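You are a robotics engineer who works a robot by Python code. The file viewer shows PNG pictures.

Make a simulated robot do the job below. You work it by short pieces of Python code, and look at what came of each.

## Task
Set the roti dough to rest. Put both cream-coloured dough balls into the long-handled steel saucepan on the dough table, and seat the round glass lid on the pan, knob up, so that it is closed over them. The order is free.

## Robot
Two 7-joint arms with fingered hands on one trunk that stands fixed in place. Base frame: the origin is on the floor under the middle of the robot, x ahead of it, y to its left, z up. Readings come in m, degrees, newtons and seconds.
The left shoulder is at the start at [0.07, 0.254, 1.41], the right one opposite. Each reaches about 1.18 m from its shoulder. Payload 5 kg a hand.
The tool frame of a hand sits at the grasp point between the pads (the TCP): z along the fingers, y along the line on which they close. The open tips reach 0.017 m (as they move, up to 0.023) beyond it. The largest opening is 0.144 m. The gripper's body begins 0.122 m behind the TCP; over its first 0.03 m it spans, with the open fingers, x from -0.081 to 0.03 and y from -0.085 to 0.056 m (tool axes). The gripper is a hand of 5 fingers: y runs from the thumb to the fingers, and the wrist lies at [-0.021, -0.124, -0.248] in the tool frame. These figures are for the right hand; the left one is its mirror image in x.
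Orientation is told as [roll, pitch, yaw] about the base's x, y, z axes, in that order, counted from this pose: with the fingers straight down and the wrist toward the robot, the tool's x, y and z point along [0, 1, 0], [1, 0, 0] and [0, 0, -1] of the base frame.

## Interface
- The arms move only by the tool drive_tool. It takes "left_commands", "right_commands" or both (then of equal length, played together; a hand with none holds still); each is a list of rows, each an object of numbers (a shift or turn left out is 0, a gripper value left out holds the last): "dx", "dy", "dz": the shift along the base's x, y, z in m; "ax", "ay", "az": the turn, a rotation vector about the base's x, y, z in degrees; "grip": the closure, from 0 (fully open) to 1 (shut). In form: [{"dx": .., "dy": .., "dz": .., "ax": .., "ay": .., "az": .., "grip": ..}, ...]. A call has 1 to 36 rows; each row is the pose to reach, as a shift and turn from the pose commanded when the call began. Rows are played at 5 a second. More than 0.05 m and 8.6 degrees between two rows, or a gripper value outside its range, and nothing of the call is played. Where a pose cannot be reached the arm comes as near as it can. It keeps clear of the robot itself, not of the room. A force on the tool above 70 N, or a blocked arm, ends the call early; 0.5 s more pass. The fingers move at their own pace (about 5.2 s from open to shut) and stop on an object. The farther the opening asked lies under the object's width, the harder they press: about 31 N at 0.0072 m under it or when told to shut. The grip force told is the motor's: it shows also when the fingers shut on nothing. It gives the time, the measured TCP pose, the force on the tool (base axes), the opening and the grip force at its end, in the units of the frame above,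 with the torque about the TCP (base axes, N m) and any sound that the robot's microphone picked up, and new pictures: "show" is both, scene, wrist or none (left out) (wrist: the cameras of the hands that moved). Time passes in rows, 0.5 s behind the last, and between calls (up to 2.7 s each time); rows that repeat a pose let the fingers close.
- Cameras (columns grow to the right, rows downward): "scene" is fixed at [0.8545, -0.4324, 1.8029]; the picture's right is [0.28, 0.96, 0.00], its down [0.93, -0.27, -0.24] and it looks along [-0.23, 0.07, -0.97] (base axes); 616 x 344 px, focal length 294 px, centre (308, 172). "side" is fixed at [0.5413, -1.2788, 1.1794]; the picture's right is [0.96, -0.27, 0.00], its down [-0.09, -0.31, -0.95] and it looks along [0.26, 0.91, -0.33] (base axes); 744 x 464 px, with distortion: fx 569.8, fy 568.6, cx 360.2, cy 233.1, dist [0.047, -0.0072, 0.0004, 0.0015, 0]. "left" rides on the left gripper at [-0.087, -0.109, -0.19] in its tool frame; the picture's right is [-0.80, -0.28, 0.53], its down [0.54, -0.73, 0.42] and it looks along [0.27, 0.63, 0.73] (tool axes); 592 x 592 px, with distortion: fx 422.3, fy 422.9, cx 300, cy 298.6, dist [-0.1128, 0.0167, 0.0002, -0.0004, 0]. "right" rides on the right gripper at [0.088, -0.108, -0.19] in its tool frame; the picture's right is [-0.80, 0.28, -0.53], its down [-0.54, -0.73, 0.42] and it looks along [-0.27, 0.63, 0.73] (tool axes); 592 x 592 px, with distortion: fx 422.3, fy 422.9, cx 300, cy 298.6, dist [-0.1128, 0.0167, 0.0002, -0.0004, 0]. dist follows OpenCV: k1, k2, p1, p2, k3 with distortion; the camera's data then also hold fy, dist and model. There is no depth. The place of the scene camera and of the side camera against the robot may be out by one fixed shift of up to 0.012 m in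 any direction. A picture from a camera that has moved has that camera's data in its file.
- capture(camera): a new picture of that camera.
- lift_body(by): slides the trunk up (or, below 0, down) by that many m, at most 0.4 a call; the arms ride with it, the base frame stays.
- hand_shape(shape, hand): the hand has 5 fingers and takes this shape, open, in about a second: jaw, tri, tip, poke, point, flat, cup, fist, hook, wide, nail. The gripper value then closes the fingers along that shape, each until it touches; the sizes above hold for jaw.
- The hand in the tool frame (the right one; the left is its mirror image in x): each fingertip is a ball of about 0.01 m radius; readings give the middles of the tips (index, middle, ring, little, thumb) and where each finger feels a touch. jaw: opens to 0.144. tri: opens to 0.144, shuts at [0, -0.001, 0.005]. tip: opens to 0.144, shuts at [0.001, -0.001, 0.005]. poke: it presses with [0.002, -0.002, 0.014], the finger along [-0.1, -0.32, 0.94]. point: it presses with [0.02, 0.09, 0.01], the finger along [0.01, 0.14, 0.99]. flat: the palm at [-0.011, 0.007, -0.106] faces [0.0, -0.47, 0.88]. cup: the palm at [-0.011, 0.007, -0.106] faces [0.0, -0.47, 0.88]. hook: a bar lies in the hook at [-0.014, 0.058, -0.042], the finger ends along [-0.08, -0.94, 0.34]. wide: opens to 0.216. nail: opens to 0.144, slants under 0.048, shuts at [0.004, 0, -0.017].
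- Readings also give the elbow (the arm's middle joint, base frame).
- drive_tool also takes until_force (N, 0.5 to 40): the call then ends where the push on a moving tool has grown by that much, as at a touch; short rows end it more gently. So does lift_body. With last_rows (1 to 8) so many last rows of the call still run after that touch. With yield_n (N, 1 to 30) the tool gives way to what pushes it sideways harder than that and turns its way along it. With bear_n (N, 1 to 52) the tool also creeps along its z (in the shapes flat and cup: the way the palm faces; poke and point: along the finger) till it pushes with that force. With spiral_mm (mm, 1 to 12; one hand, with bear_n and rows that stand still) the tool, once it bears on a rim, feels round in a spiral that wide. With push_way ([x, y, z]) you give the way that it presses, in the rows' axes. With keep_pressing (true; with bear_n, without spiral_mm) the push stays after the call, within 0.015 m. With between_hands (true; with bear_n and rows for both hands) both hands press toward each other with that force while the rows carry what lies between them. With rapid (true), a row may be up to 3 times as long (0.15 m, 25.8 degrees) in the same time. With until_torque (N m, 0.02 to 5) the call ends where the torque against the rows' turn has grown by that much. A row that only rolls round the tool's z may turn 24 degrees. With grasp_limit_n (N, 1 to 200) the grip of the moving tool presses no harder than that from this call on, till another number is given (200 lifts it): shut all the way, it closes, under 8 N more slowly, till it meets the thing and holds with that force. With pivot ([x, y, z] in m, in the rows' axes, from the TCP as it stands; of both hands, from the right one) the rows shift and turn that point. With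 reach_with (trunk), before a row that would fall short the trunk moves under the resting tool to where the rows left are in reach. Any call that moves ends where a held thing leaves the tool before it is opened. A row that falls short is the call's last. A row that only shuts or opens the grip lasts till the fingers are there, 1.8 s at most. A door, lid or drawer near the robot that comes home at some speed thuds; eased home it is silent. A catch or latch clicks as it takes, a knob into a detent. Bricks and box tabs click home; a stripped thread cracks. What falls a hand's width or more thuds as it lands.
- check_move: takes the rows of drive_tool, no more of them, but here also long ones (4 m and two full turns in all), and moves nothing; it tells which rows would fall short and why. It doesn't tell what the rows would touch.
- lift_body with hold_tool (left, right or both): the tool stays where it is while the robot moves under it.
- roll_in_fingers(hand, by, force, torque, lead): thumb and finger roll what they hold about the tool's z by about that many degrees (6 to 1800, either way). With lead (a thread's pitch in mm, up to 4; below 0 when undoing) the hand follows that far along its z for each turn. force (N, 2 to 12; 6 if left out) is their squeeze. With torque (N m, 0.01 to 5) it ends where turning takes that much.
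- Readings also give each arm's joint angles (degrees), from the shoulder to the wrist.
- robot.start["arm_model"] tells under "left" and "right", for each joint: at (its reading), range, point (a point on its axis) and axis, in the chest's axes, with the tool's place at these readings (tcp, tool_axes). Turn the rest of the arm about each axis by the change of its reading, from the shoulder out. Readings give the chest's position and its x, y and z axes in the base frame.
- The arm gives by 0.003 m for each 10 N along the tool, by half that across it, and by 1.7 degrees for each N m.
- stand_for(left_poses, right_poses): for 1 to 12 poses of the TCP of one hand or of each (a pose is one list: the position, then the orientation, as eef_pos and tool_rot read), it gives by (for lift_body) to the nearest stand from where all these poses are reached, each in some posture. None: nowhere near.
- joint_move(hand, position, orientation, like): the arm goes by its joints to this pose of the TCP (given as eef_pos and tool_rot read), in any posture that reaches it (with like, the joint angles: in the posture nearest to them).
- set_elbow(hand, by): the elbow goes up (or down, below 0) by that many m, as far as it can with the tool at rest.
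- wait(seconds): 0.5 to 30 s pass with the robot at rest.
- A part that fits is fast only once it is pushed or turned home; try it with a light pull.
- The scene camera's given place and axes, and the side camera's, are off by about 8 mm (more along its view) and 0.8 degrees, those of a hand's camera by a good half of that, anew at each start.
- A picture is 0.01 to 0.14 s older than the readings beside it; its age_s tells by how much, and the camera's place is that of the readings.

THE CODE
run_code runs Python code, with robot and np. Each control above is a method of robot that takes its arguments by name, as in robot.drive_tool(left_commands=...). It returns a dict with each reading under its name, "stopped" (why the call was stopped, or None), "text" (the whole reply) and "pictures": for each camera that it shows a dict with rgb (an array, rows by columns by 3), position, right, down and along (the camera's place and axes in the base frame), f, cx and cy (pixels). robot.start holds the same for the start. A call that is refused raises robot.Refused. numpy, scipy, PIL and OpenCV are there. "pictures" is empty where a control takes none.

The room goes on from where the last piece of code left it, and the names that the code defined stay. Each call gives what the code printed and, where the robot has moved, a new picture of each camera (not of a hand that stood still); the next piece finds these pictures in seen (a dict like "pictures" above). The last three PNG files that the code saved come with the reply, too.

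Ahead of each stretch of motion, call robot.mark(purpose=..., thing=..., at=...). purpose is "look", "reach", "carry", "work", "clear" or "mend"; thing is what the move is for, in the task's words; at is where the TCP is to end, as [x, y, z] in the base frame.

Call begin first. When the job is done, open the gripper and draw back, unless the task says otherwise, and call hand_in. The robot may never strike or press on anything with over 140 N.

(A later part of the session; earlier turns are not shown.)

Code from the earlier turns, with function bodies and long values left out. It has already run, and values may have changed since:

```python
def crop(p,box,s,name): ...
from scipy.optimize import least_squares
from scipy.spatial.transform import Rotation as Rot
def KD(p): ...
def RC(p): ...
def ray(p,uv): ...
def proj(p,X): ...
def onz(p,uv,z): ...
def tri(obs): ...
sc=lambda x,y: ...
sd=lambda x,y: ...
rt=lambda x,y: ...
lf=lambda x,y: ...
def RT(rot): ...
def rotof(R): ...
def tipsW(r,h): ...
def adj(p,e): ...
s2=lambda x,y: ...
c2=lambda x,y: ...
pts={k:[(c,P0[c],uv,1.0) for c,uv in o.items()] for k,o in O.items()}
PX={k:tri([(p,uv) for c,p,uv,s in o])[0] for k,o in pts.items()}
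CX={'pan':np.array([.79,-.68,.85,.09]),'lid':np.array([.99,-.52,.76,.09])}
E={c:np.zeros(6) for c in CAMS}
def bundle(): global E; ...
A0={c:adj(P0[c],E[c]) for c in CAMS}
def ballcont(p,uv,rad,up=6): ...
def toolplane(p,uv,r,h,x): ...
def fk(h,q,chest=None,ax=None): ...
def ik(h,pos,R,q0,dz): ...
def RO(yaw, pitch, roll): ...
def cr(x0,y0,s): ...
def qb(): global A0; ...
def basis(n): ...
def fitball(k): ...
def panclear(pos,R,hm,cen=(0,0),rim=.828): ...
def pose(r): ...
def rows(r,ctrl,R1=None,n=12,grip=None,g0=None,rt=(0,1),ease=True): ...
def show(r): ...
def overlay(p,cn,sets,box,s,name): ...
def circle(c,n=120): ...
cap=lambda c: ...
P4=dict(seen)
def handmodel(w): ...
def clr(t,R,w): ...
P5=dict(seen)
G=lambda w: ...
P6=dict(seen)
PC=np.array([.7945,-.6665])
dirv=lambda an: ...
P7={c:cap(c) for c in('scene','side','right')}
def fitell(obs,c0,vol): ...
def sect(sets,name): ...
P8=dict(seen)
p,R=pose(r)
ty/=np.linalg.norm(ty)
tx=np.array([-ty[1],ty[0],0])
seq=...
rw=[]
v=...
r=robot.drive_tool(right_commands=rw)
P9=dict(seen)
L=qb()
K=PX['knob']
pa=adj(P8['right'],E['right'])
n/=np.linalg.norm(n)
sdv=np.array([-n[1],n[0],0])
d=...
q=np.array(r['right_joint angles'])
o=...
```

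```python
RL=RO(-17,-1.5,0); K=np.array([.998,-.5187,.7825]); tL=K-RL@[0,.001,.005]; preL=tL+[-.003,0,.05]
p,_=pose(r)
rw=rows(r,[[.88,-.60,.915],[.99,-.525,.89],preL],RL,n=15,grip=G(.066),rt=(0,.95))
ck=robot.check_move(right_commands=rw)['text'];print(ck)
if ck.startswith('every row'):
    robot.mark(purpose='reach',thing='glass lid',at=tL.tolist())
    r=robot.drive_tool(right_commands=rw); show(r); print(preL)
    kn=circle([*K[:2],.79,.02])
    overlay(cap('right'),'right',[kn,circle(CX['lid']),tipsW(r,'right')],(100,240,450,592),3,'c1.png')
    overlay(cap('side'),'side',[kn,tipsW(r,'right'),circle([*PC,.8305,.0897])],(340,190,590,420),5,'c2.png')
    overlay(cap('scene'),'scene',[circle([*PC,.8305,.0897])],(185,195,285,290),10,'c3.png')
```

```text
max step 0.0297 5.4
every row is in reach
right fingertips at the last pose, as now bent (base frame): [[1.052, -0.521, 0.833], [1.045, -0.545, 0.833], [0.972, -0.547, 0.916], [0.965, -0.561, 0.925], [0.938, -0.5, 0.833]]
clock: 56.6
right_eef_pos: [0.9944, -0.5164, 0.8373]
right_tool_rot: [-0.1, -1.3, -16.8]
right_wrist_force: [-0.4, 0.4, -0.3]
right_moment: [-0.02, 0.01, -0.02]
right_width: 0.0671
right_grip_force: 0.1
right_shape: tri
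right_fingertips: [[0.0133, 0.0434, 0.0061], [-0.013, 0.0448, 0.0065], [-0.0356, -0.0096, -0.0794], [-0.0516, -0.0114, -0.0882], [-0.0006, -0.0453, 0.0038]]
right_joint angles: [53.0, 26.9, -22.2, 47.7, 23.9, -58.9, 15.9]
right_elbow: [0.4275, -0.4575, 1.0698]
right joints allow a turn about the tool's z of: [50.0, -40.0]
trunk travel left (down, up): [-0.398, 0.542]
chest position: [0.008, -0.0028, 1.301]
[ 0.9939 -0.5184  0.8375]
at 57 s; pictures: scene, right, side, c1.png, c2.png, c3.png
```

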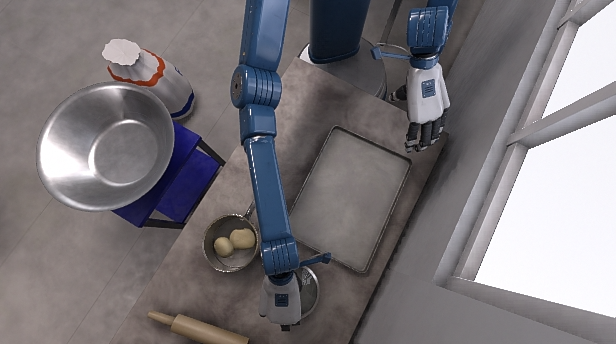

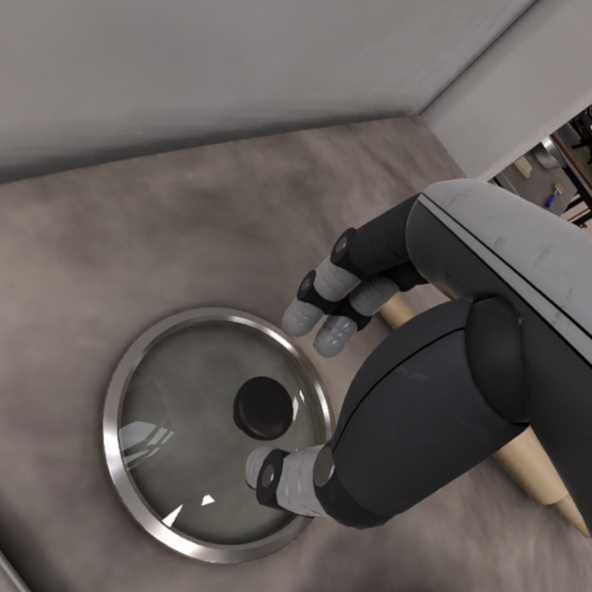

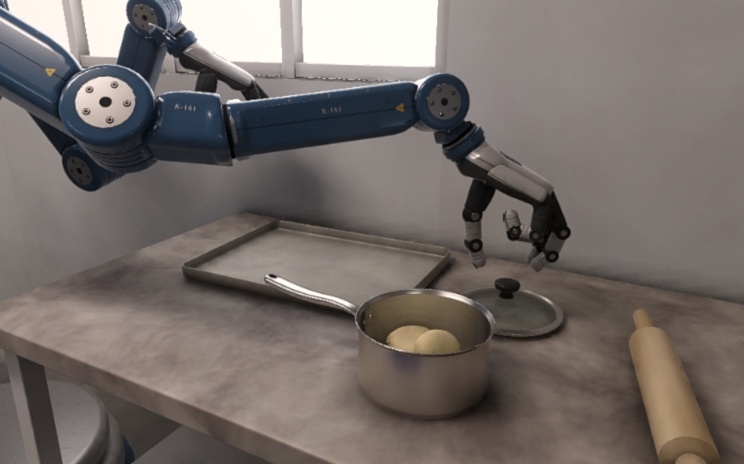

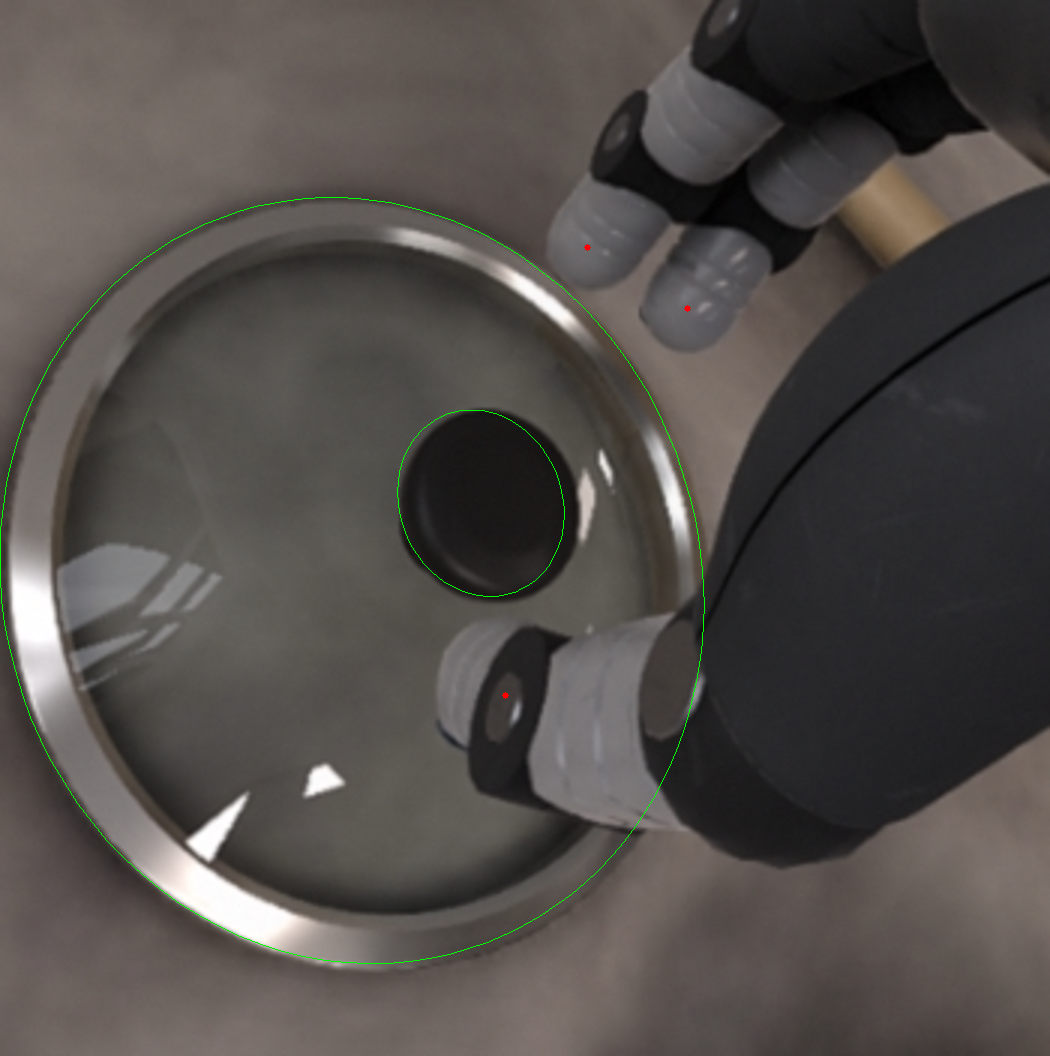

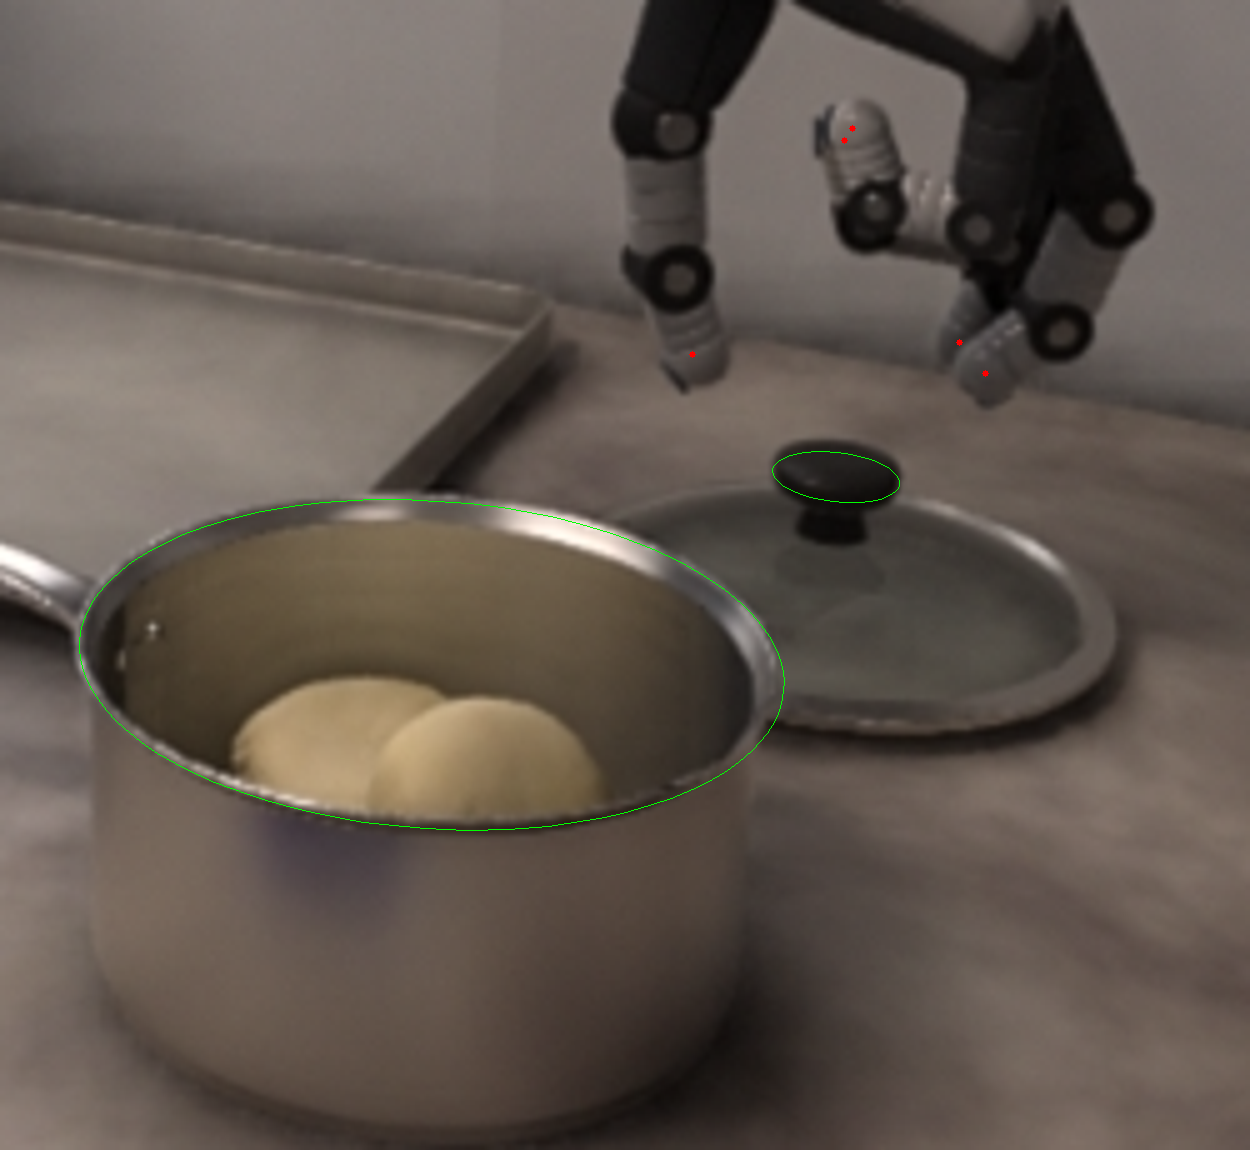

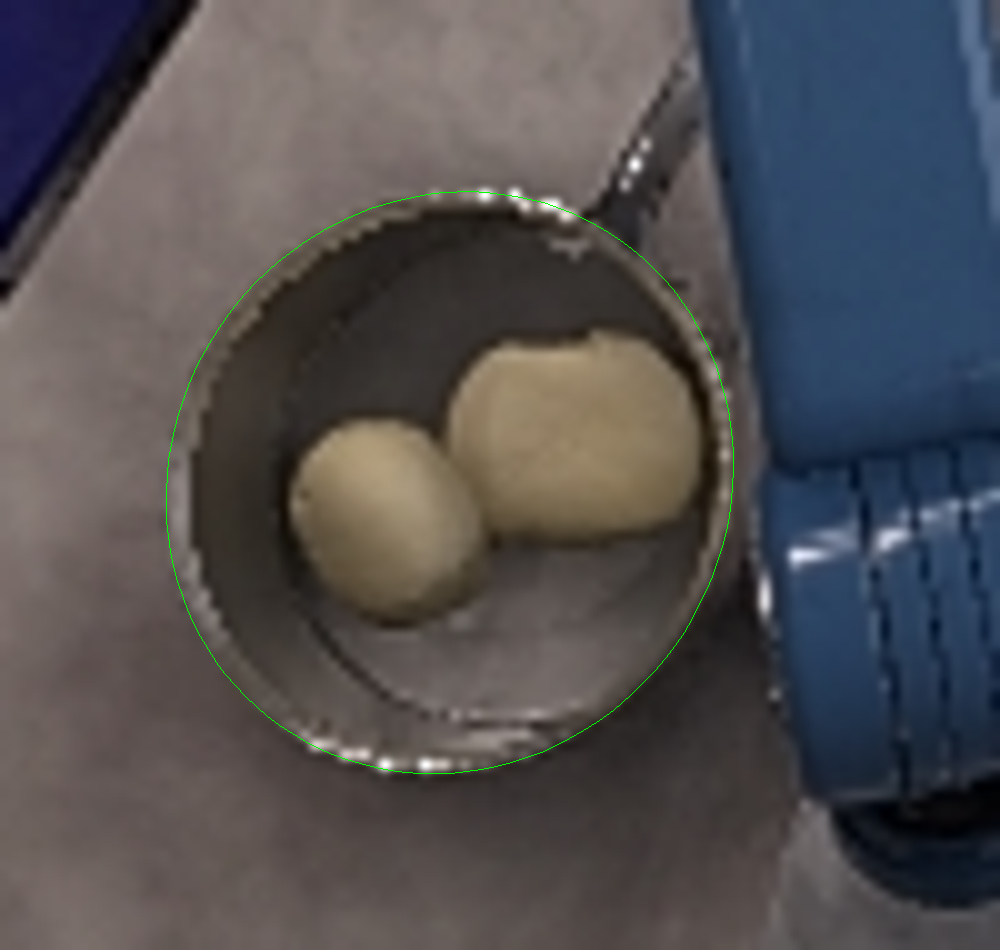

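```python
P10=dict(seen); r10=r
Kc=onz(adj(P10['right'],E['right']),cr(100,240,3)(489,505),.7912); print(Kc)
K=np.r_[(Kc[:2]*2+K[:2])/3,.7832]; tL=K-RL@[0,.001,.005]
robot.mark(purpose='reach',thing='glass lid',at=tL.tolist())
r=robot.drive_tool(right_commands=rows(r,[tL+[0,0,.03],tL],RL,n=7)); show(r); print(tL)
if r['stopped'] is None and np.linalg.norm(r['right_wrist_force'])<5:
    r=robot.drive_tool(right_commands=[{'grip':.85}],grasp_limit_n=18); show(r)
overlay(cap('right'),'right',[circle(CX['lid']),tipsW(r,'right')],(70,200,450,592),3,'c1.png')
overlay(cap('side'),'side',[circle(CX['lid']),tipsW(r,'right')],(440,230,590,350),8,'c2.png')
```

```text
[ 0.9969 -0.5194  0.7912]
max step 0.0105 0.1
clock: 58.8
right_eef_pos: [0.9966, -0.519, 0.7888]
right_tool_rot: [0.0, -1.5, -17.3]
right_wrist_force: [0.5, -0.1, -0.2]
right_moment: [0.0, 0.0, 0.02]
right_width: 0.0671
right_grip_force: 0.0
right_shape: tri
right_fingertips: [[0.0133, 0.0434, 0.0061], [-0.013, 0.0448, 0.0065], [-0.0356, -0.0096, -0.0794], [-0.0516, -0.0114, -0.0882], [-0.0006, -0.0453, 0.0038]]
right_joint angles: [52.5, 25.1, -22.3, 41.6, 23.0, -52.8, 15.3]
right_elbow: [0.4282, -0.4385, 1.0651]
right joints allow a turn about the tool's z of: [50.0, -30.0]
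trunk travel left (down, up): [-0.398, 0.542]
chest position: [0.008, -0.0028, 1.301]
[ 0.9962 -0.5188  0.7882]
clock: 60.6
right_eef_pos: [0.9963, -0.5191, 0.7886]
right_tool_rot: [-0.2, -1.6, -17.3]
right_wrist_force: [-0.2, 1.3, 0.3]
right_mean force: [-0.35, 0.08, 0.16]
right_moment: [-0.05, -0.05, -0.04]
right_width: 0.0289
right_grip_force: 18.2
right_shape: tri
right_fingertips: [[0.0123, 0.0222, 0.0049], [-0.0123, 0.0225, 0.005], [-0.0356, -0.0091, -0.0867], [-0.051, -0.0095, -0.0953], [-0.0004, -0.0271, 0.0039]]
right_touch: [[0.0092, 0.0177, 0.005], [-0.0089, 0.0176, 0.0068], -, -, [0.001, -0.02, 0.0027]]
right_joint angles: [52.3, 25.2, -22.2, 41.9, 22.9, -52.8, 15.4]
right_elbow: [0.4293, -0.4427, 1.0647]
right joints allow a turn about the tool's z of: [50.0, -30.0]
trunk travel left (down, up): [-0.398, 0.542]
chest position: [0.0082, -0.0029, 1.301]
at 61 s; pictures: scene, right, side, c1.png, c2.png
```

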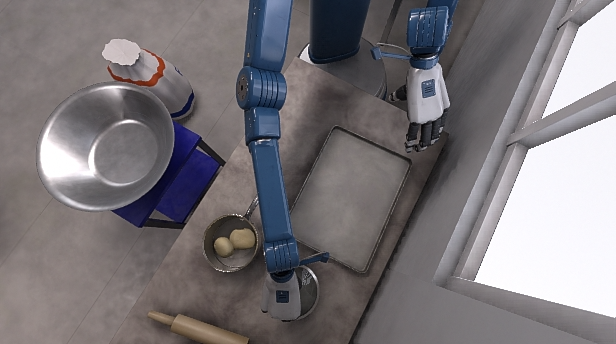

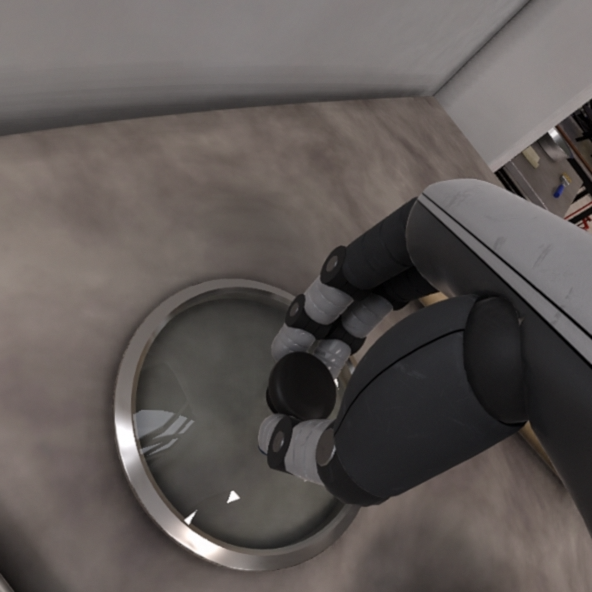

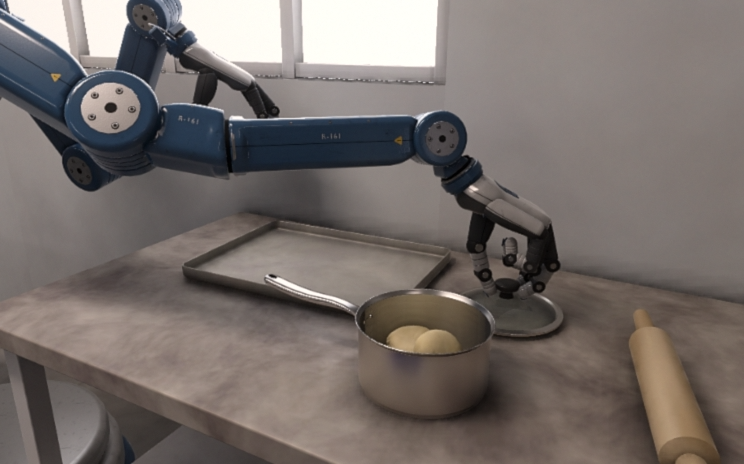

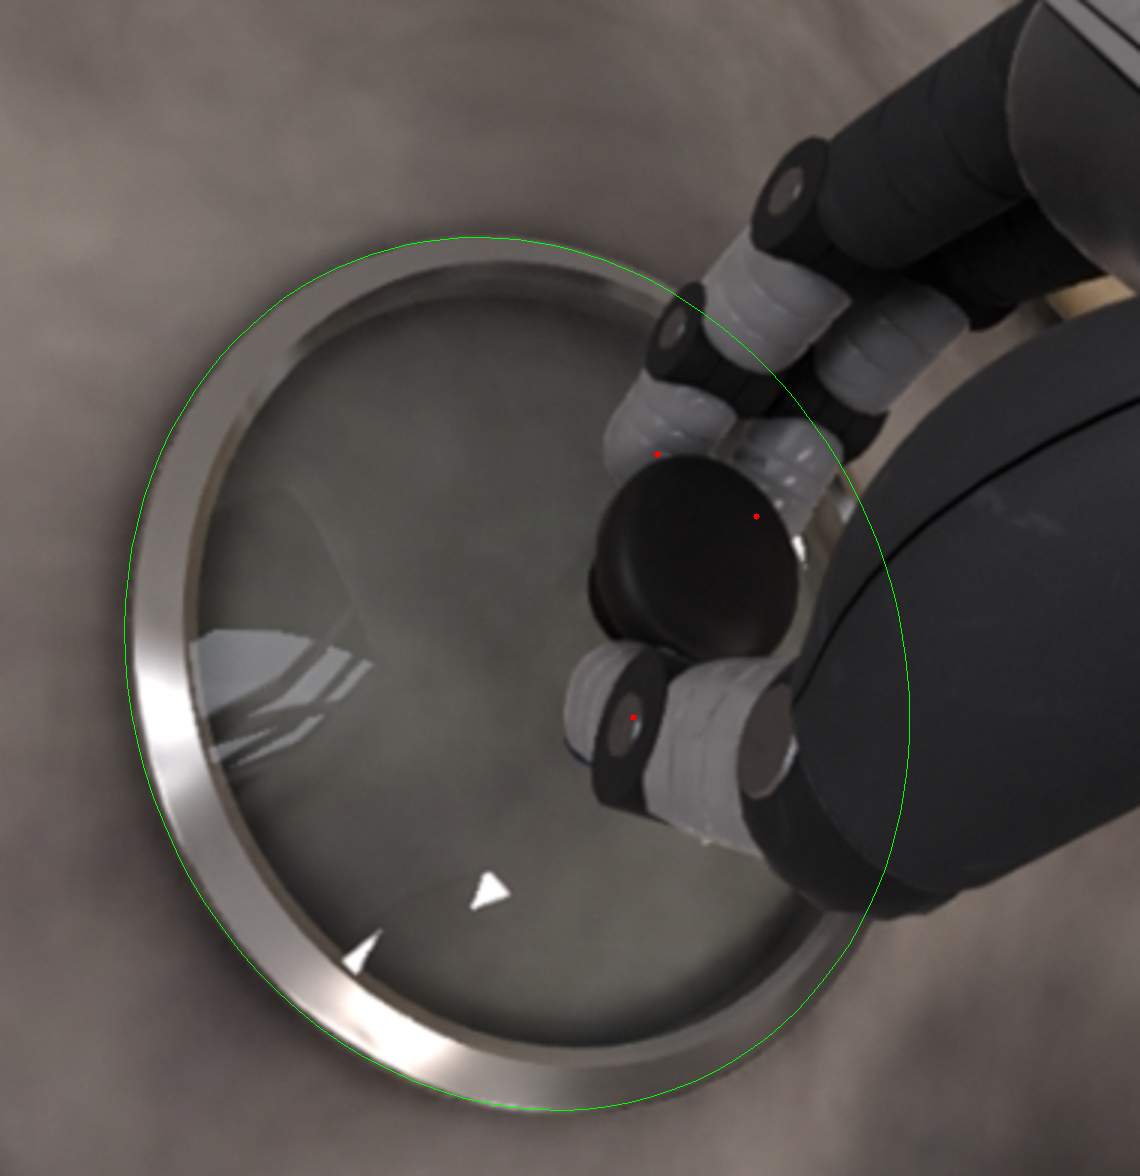

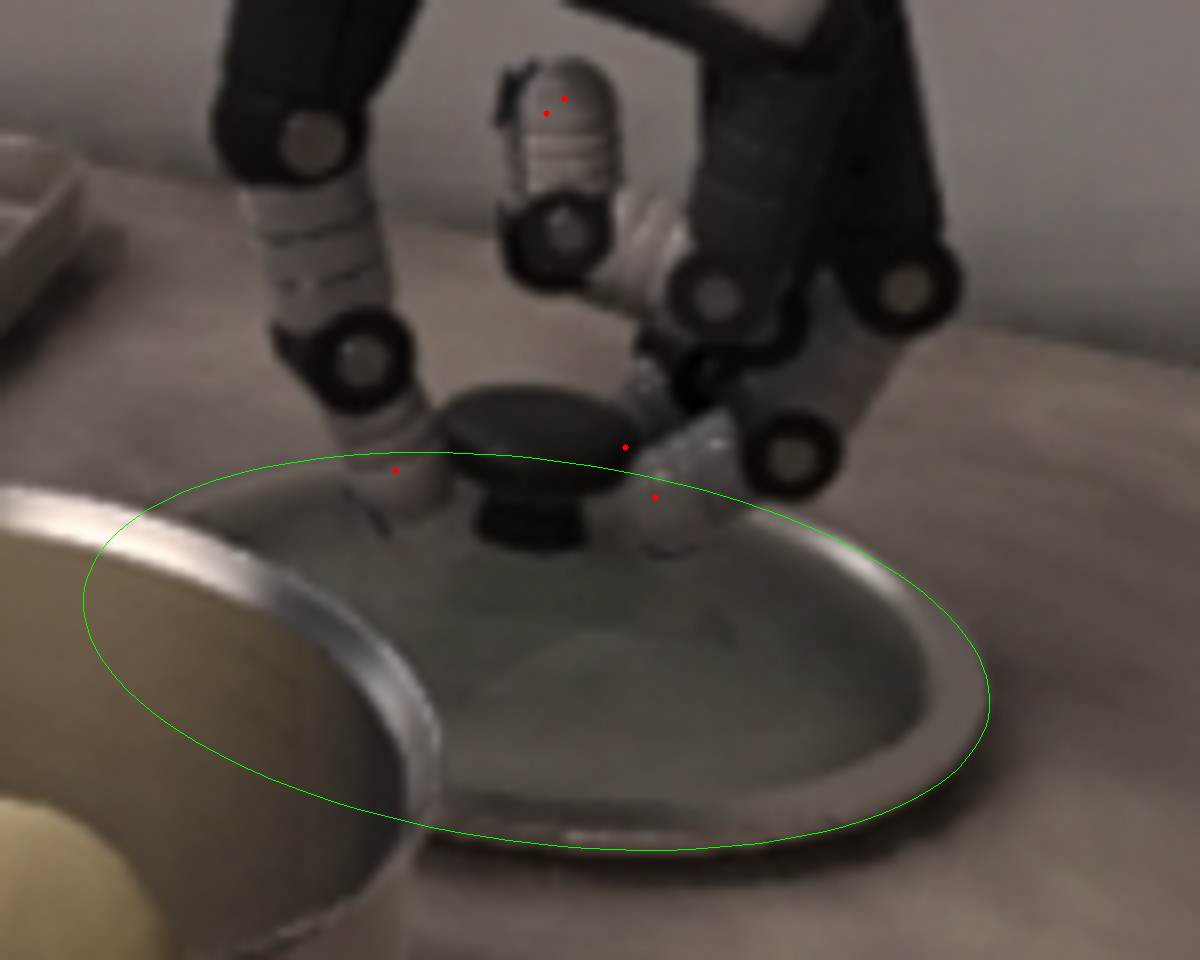

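```python
P11=dict(seen); r11=r; p,R=pose(r); PC=np.array([.7942,-.6652])
off=np.array([.998,-.5195])-p[:2]; ab=np.r_[PC-off,.90]
rw=rows(r,[p+[0,0,.10],p+[-.01,-.007,.17],ab+[.015,.01,.06],ab],None,n=19)
mc=1
for d in rw:
    t=p+[d['dx'],d['dy'],d['dz']]; g=max(np.linalg.norm(t[:2]-PC)-.181,0); h=max(t[2]-.049-.831,0); mc=min(mc,np.hypot(g,h))
ck=robot.check_move(right_commands=rw)['text'];print(ck,mc)
if ck.startswith('every row') and mc>.018:
    robot.mark(purpose='carry',thing='glass lid',at=[*map(float,ab[:2]),.873])
    r=robot.drive_tool(right_commands=rw); show(r); print(ab)
    p2,_=pose(r); lc=circle([*(p2[:2]+off),p2[2]-.0417,.0904]); pc=circle([*PC,.831,.0897])
    overlay(cap('right'),'right',[lc,pc],(70,200,450,592),3,'c1.png')
    overlay(cap('side'),'side',[lc,pc],(335,220,515,380),7,'c2.png')
    overlay(cap('scene'),'scene',[lc],(180,195,285,290),10,'c3.png')
```

```text
max step 0.0318 0.0
every row is in reach
right fingertips at the last pose, as now bent (base frame): [[0.817, -0.659, 0.896], [0.81, -0.683, 0.896], [0.77, -0.695, 0.987], [0.765, -0.71, 0.995], [0.766, -0.657, 0.896]] 0.020000000000000018
clock: 64.9
right_eef_pos: [0.7908, -0.6647, 0.8996]
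right_tool_rot: [0.0, -1.5, -17.3]
right_wrist_force: [-0.6, -0.1, -3.4]
right_moment: [-0.04, 0.03, -0.01]
right_width: 0.0251
right_grip_force: 15.0
right_shape: tri
right_fingertips: [[0.0118, 0.0248, 0.0062], [-0.0128, 0.0177, 0.0036], [-0.0357, -0.006, -0.0925], [-0.0523, -0.0079, -0.0996], [-0.0006, -0.0253, 0.004]]
right_touch: [[0.0123, 0.0202, 0.0046], [-0.0069, 0.0137, 0.0152], -, -, [0.0038, -0.0199, 0.0024]]
right_joint angles: [26.4, 50.7, -7.3, 83.6, 39.6, -69.6, 17.3]
right_elbow: [0.2351, -0.6113, 1.0473]
right joints allow a turn about the tool's z of: [140.0, -90.0]
trunk travel left (down, up): [-0.398, 0.542]
chest position: [0.0062, -0.0049, 1.2997]
[ 0.7925 -0.6648  0.9   ]
at 65 s; pictures: scene, right, side, c1.png, c2.png, c3.png
```

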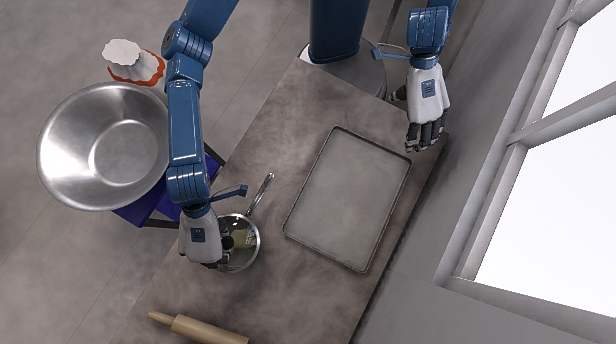

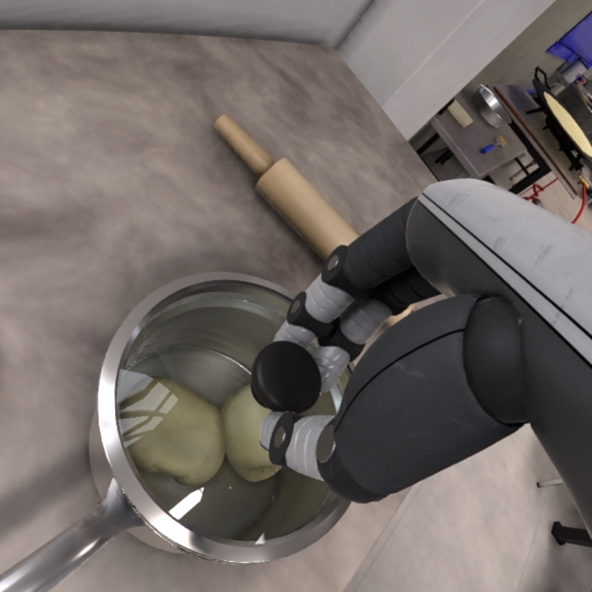

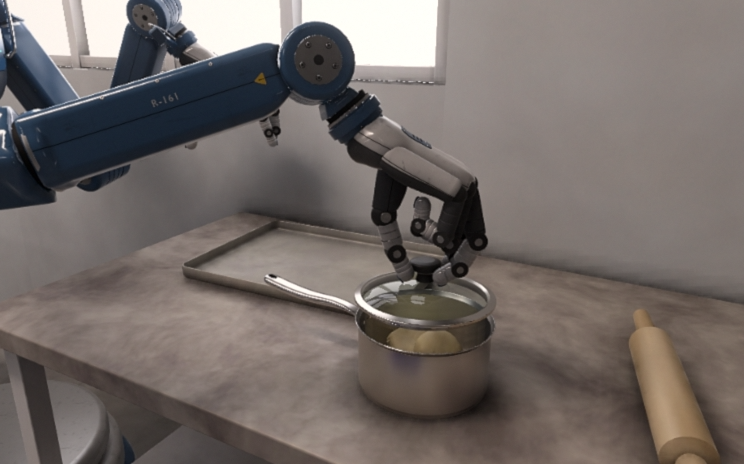

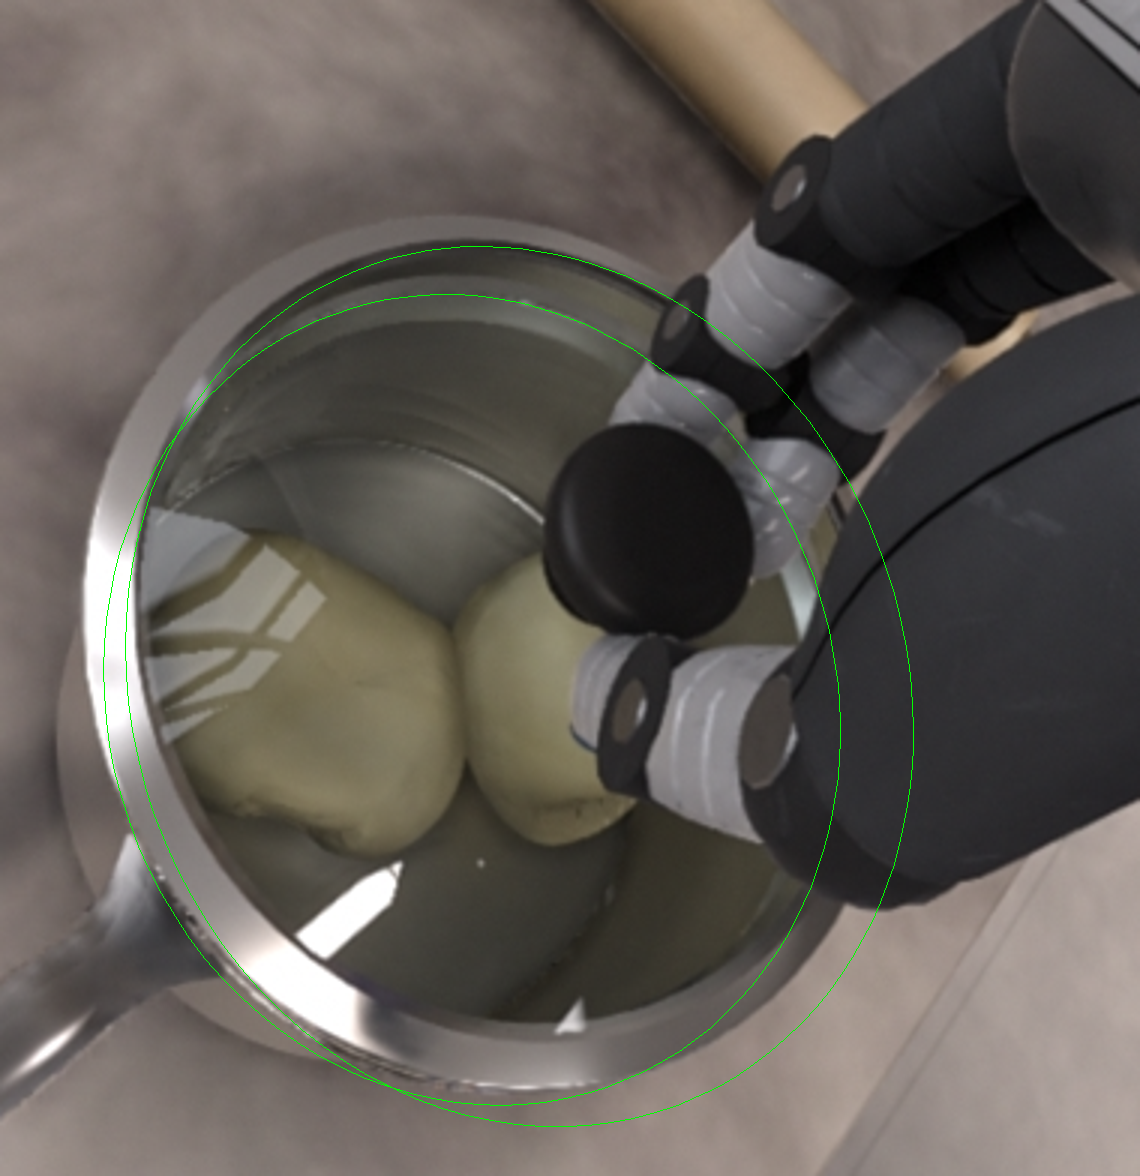

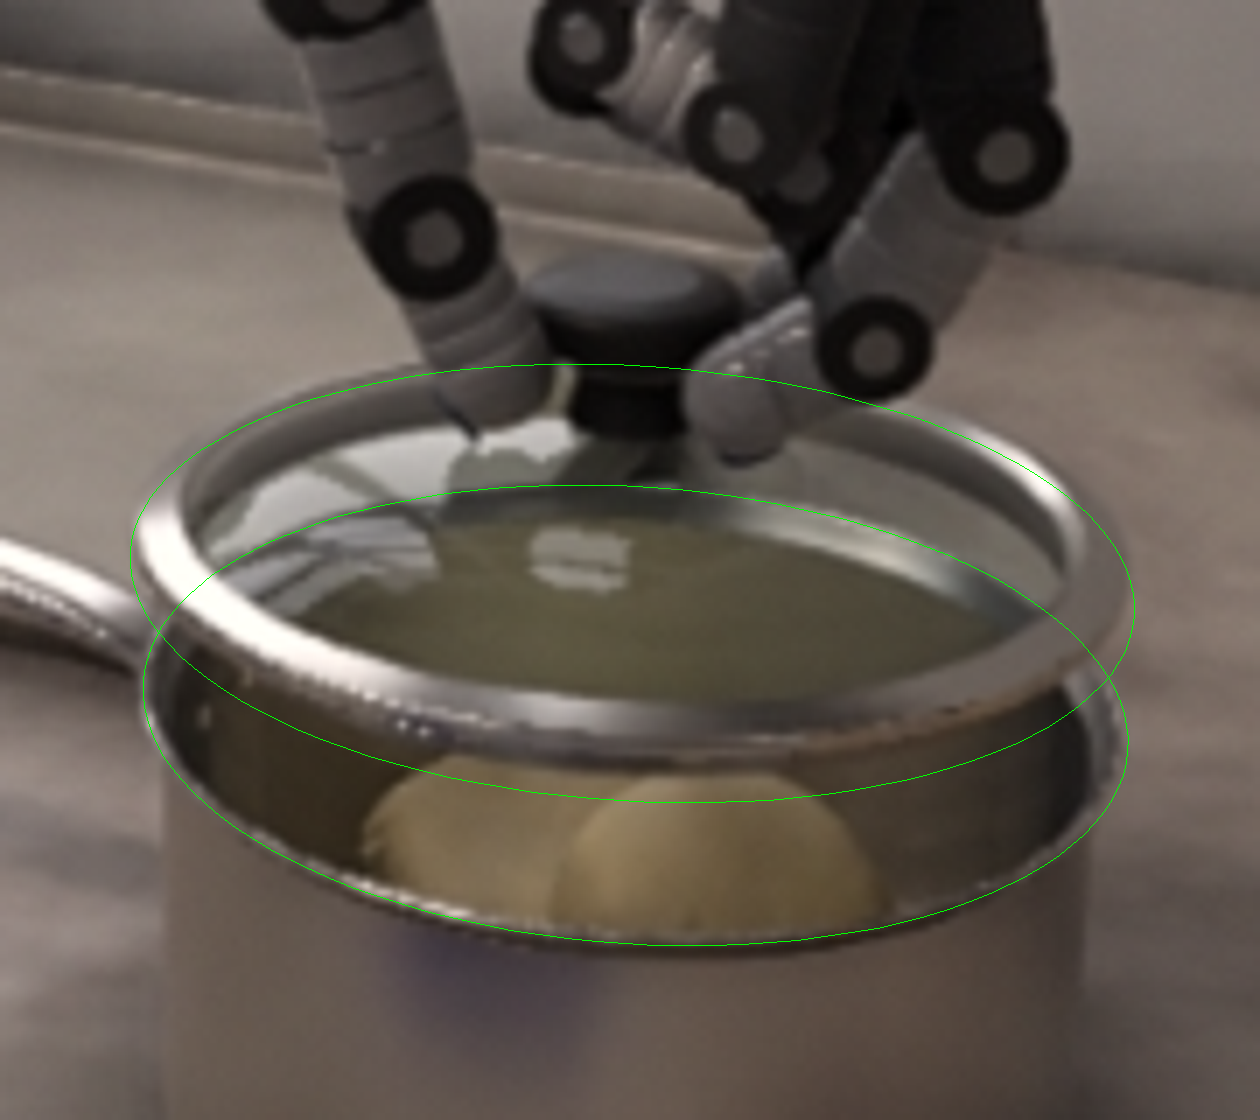

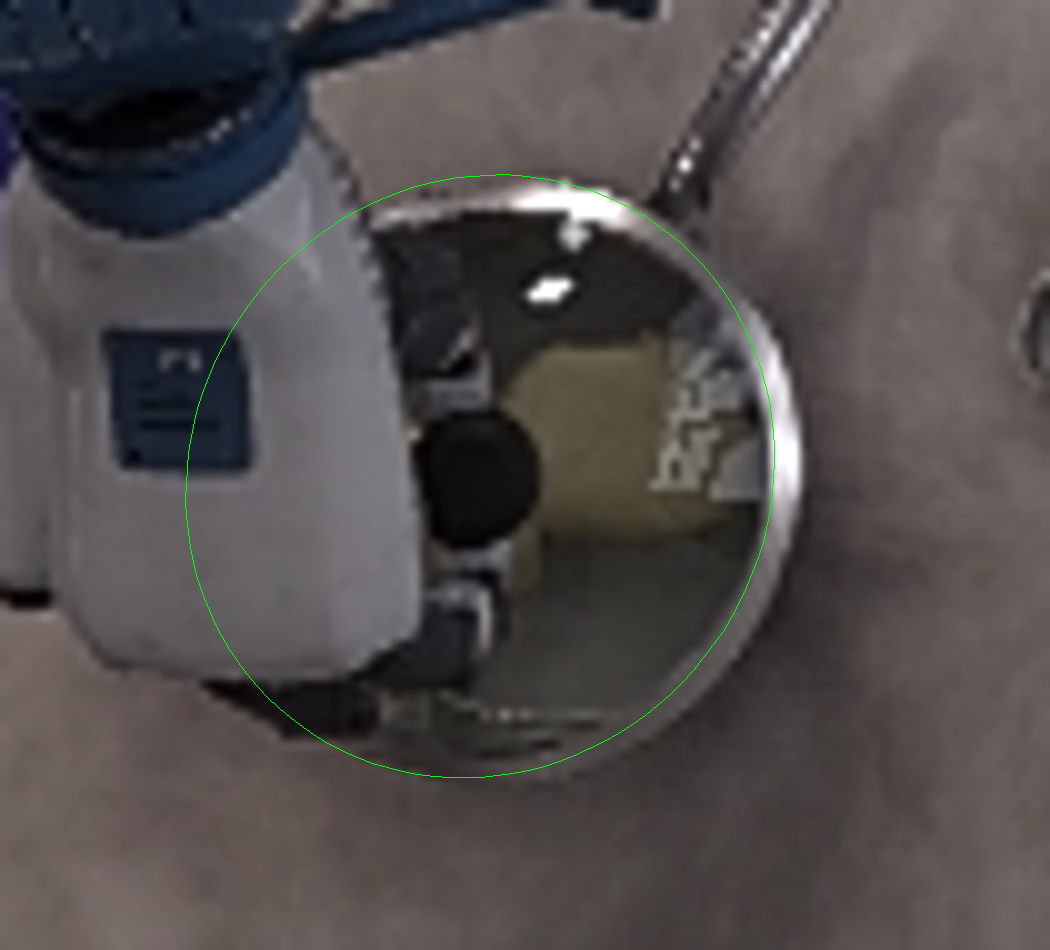

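```python
P12=dict(seen); r12=r
def ring(x,rad,n=361):
    t=np.linspace(0,2*np.pi,n); return x[:3]+np.c_[rad*np.cos(t),rad*np.sin(t),0*t]@Rot.from_rotvec([x[3],x[4],0]).as_matrix().T
def fitring(obs,x0,rad,knobs=(),fixtilt=False):
    def f(x):
        res=[];W=ring(x,rad)
        for cn,p,uvs in obs:
            q=proj(adj(p,E[cn]),W)
            for uv in uvs:
                i=np.argmin((((q[:-1]+q[1:])/2-uv)**2).sum(1));tg=q[i+1]-q[i];tg/=np.linalg.norm(tg);v=uv-q[i];res.append(tg[0]*v[1]-tg[1]*v[0])
        for cn,p,uv in knobs: res+=list(proj(adj(p,E[cn]),x[:3]+Rot.from_rotvec([x[3],x[4],0]).apply([0,0,.0445]))-uv)
        if fixtilt: res+=list(x[3:]*1e4)+[(x[2]-.8305)*1e4]
        return np.array(res)
    s=least_squares(f,x0,x_scale=.01);print(s.x[:3],np.degrees(s.x[3:]),np.round(s.fun,1));return s.x
a=cr(70,200,3);b=cr(335,220,7);c=cr(180,195,10)
xl=fitring([('right',P12['right'],[a(*u) for u in[(640,262),(550,224),(450,213),(330,236),(220,303),(130,420),(90,530),(84,630),(105,760),(160,885),(260,1005),(400,1080),(530,1094),(660,1067),(780,985),(838,908)]]),
('side',P12['side'],[b(*u) for u in[(137,540),(175,460),(280,400),(400,371),(950,416),(1070,490),(1122,580),(1080,655),(950,720),(800,750),(650,756),(450,732),(280,675),(175,605)]]),
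('scene',P12['scene'],[c(*u) for u in[(400,200),(520,181),(640,212),(750,300),(800,430),(790,560),(730,675),(630,755),(510,783)]])],np.r_[PC,.86,0,0],.0904,[('right',P12['right'],a(649,532)),('side',P12['side'],b(633,303)),('scene',P12['scene'],c(471,478))])
b=cr(340,190,5);c=cr(185,195,10)
xp=fitring([('side',P10['side'],[b(*u) for u in[(76,645),(110,580),(230,518),(400,493),(560,514),(700,578),(780,680),(735,760),(620,812),(470,829),(300,810),(150,745)]]),('scene',P10['scene'],[c(*u) for u in[(168,500),(215,335),(330,222),(490,188),(660,275),(734,450),(690,625),(570,742),(430,773),(300,740),(200,630)]])],np.r_[PC,.8305,0,0],.0897,fixtilt=True)
overlay(cap('right'),'right',[ring(xl,.0904),ring(xp,.0897)],(70,200,450,592),3,'c1.png')
```

```text
[ 0.7975 -0.6564  0.8587] [-1.9634 -0.3989] [ 0.6  1.5  1.   0.2 -0.8 -1.4 -0.8 -1.6 -1.5 -0.5  1.7  1.5 -0.4 -0.5 -0.8 -0.8  1.   1.   0.8  0.2 -0.9 -2.4 -2.2 -0.8 -0.   0.3  0.4  0.  -0.6
 -0.3  1.1  0.2 -0.5 -0.4 -0.4 -0.2  0.1  0.2 -0.4  2.6  1.4  0.7  0.3  0.7 -0.1]
[ 0.7942 -0.6655  0.8305] [ 0. -0.] [ 0.3 -0.4 -0.1  1.1  0.9 -0.7 -0.2 -0.2  0.1  0.2  0.3 -0.5  0.1  0.1  0.4  0.3 -0.3 -0.2 -0.   0.4  0.1  0.4  0.1  0.  -0.   0.1]
at 65 s; pictures: c1.png
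```

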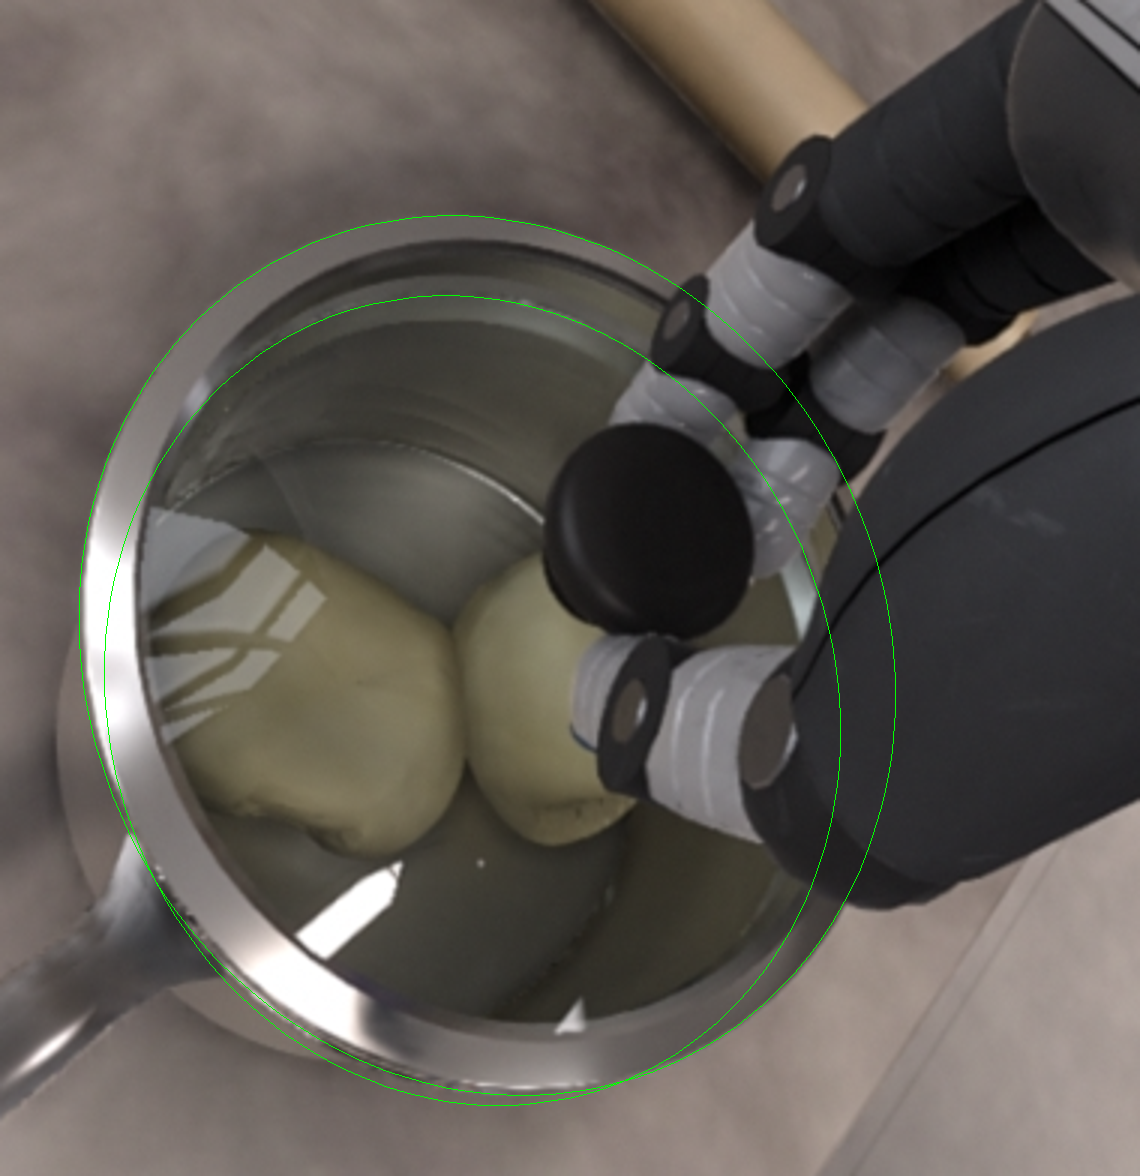

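```python
a=cr(70,200,3);b=cr(335,220,7);c=cr(180,195,10)
oR=[a(*u) for u in[(640,262),(550,224),(450,213),(330,236),(220,303),(130,420),(90,530),(84,630),(105,760),(165,880),(265,1000),(400,1072),(530,1086),(660,1067),(780,985),(838,908)]]
oS=('side',P12['side'],[b(*u) for u in[(137,540),(175,460),(280,400),(400,371),(950,416),(1070,490),(1122,580),(1080,655),(950,720),(800,750),(650,756),(450,732),(280,675),(175,605)]])
oC=('scene',P12['scene'],[c(*u) for u in[(400,200),(520,181),(640,212),(750,300),(800,430),(790,560),(730,675),(630,755),(510,783)]])
kS=[('side',P12['side'],b(633,303)),('scene',P12['scene'],c(471,478))]
x1=fitring([oS,oC],xl,.0904,kS)
xpr=fitring([('right',P12['right'],[a(*u) for u in[(450,274),(550,288),(630,322),(330,298),(160,895),(250,1000),(400,1080),(500,1092)]])],xp,.0897,fixtilt=True)
pr=dict(P12['right']);pr['position']=pr['position']+xp[:3]-xpr[:3]
x2=fitring([('right',pr,oR),oS,oC],xl,.0904,kS+[('right',pr,a(649,532))])
```

```text
[ 0.7958 -0.6565  0.8588] [-1.8329  0.5813] [-0.1 -0.4 -0.1 -0.2  0.4 -0.8 -1.  -0.8 -0.2  0.2  0.5  0.3 -0.3 -0.5  0.5 -0.3 -0.9 -0.6 -0.3  0.1  0.6  0.7  0.2  0.1  0.4  0.6 -0.4]
[ 0.7977 -0.6618  0.8306] [-0.0001 -0.0004] [ 1.9  3.8  5.1 -0.9  0.1  0.9  2.   2.4 -0.  -0.1  0.7]
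[ 0.7948 -0.6601  0.8594] [-2.5697  0.1499] [-0.4  0.7  0.2 -0.5 -1.5 -1.8 -0.8 -1.2 -0.5 -1.3  1.3  0.9 -1.4  0.4 -1.  -1.6 -0.3  0.8  1.4  1.2  0.7 -1.  -1.7 -1.2 -0.4  0.   0.1 -0.3 -1.2
 -1.5 -0.  -0.3 -0.5  0.4  0.8  1.2  1.5  1.3  0.3 -0.1  0.9 -0.6 -0.6  2.6 -1.5]
at 65 s; pictures: none, as the robot has not moved
```

```python
p,R=pose(r); lc0=np.array([.7958,-.6577,.859]); dR=Rot.from_rotvec([2.1,-.2,0],degrees=True)
tS=np.array([.7942,-.6655,.828])+dR.apply(p-lc0); RS=dR.as_matrix()@R
robot.mark(purpose='carry',thing='glass lid',at=(tS+[0,0,.003]).tolist())
r=robot.drive_tool(right_commands=rows(r,[tS+[0,0,.028],tS+[0,0,.02],tS],RS,n=10,rt=(0,.5)),until_force=5); show(r); print(tS)
seat=circle([*xp[:2],.832,.0904])
overlay(cap('right'),'right',[seat],(70,200,450,592),3,'c1.png')
crop(cap('side'),(335,240,515,400),7,'c2.png')
overlay(cap('scene'),'scene',[seat],(180,195,285,290),10,'c3.png')
```

```text
max step 0.0056 0.6
clock: 67.5
right_eef_pos: [0.7902, -0.6752, 0.8764]
right_tool_rot: [1.8, -1.0, -17.3]
right_wrist_force: [0.1, -1.0, -3.0]
right_moment: [-0.09, 0.08, 0.0]
right_width: 0.0238
right_grip_force: 10.4
right_shape: tri
right_fingertips: [[0.0124, 0.0244, 0.006], [-0.0117, 0.0192, 0.0047], [-0.0357, -0.006, -0.0925], [-0.0523, -0.0079, -0.0996], [-0.0006, -0.0253, 0.004]]
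right_touch: [[0.0129, 0.0191, 0.002], [-0.0054, 0.0143, 0.0158], -, -, [0.0047, -0.0189, 0.0024]]
right_joint angles: [25.3, 50.1, -6.4, 80.7, 41.5, -66.9, 15.3]
right_elbow: [0.2303, -0.6109, 1.0398]
right joints allow a turn about the tool's z of: [130.0, -80.0]
trunk travel left (down, up): [-0.398, 0.542]
chest position: [0.0063, -0.0051, 1.2996]
stopped in row 10 (right hand): the force on the tool changed by as much as was asked; the commanded pose now lies on the row's line, as far along as the tool got
[ 0.7891 -0.674   0.8683]
at 68 s; pictures: scene, right, side, c1.png, c2.png, c3.png
```

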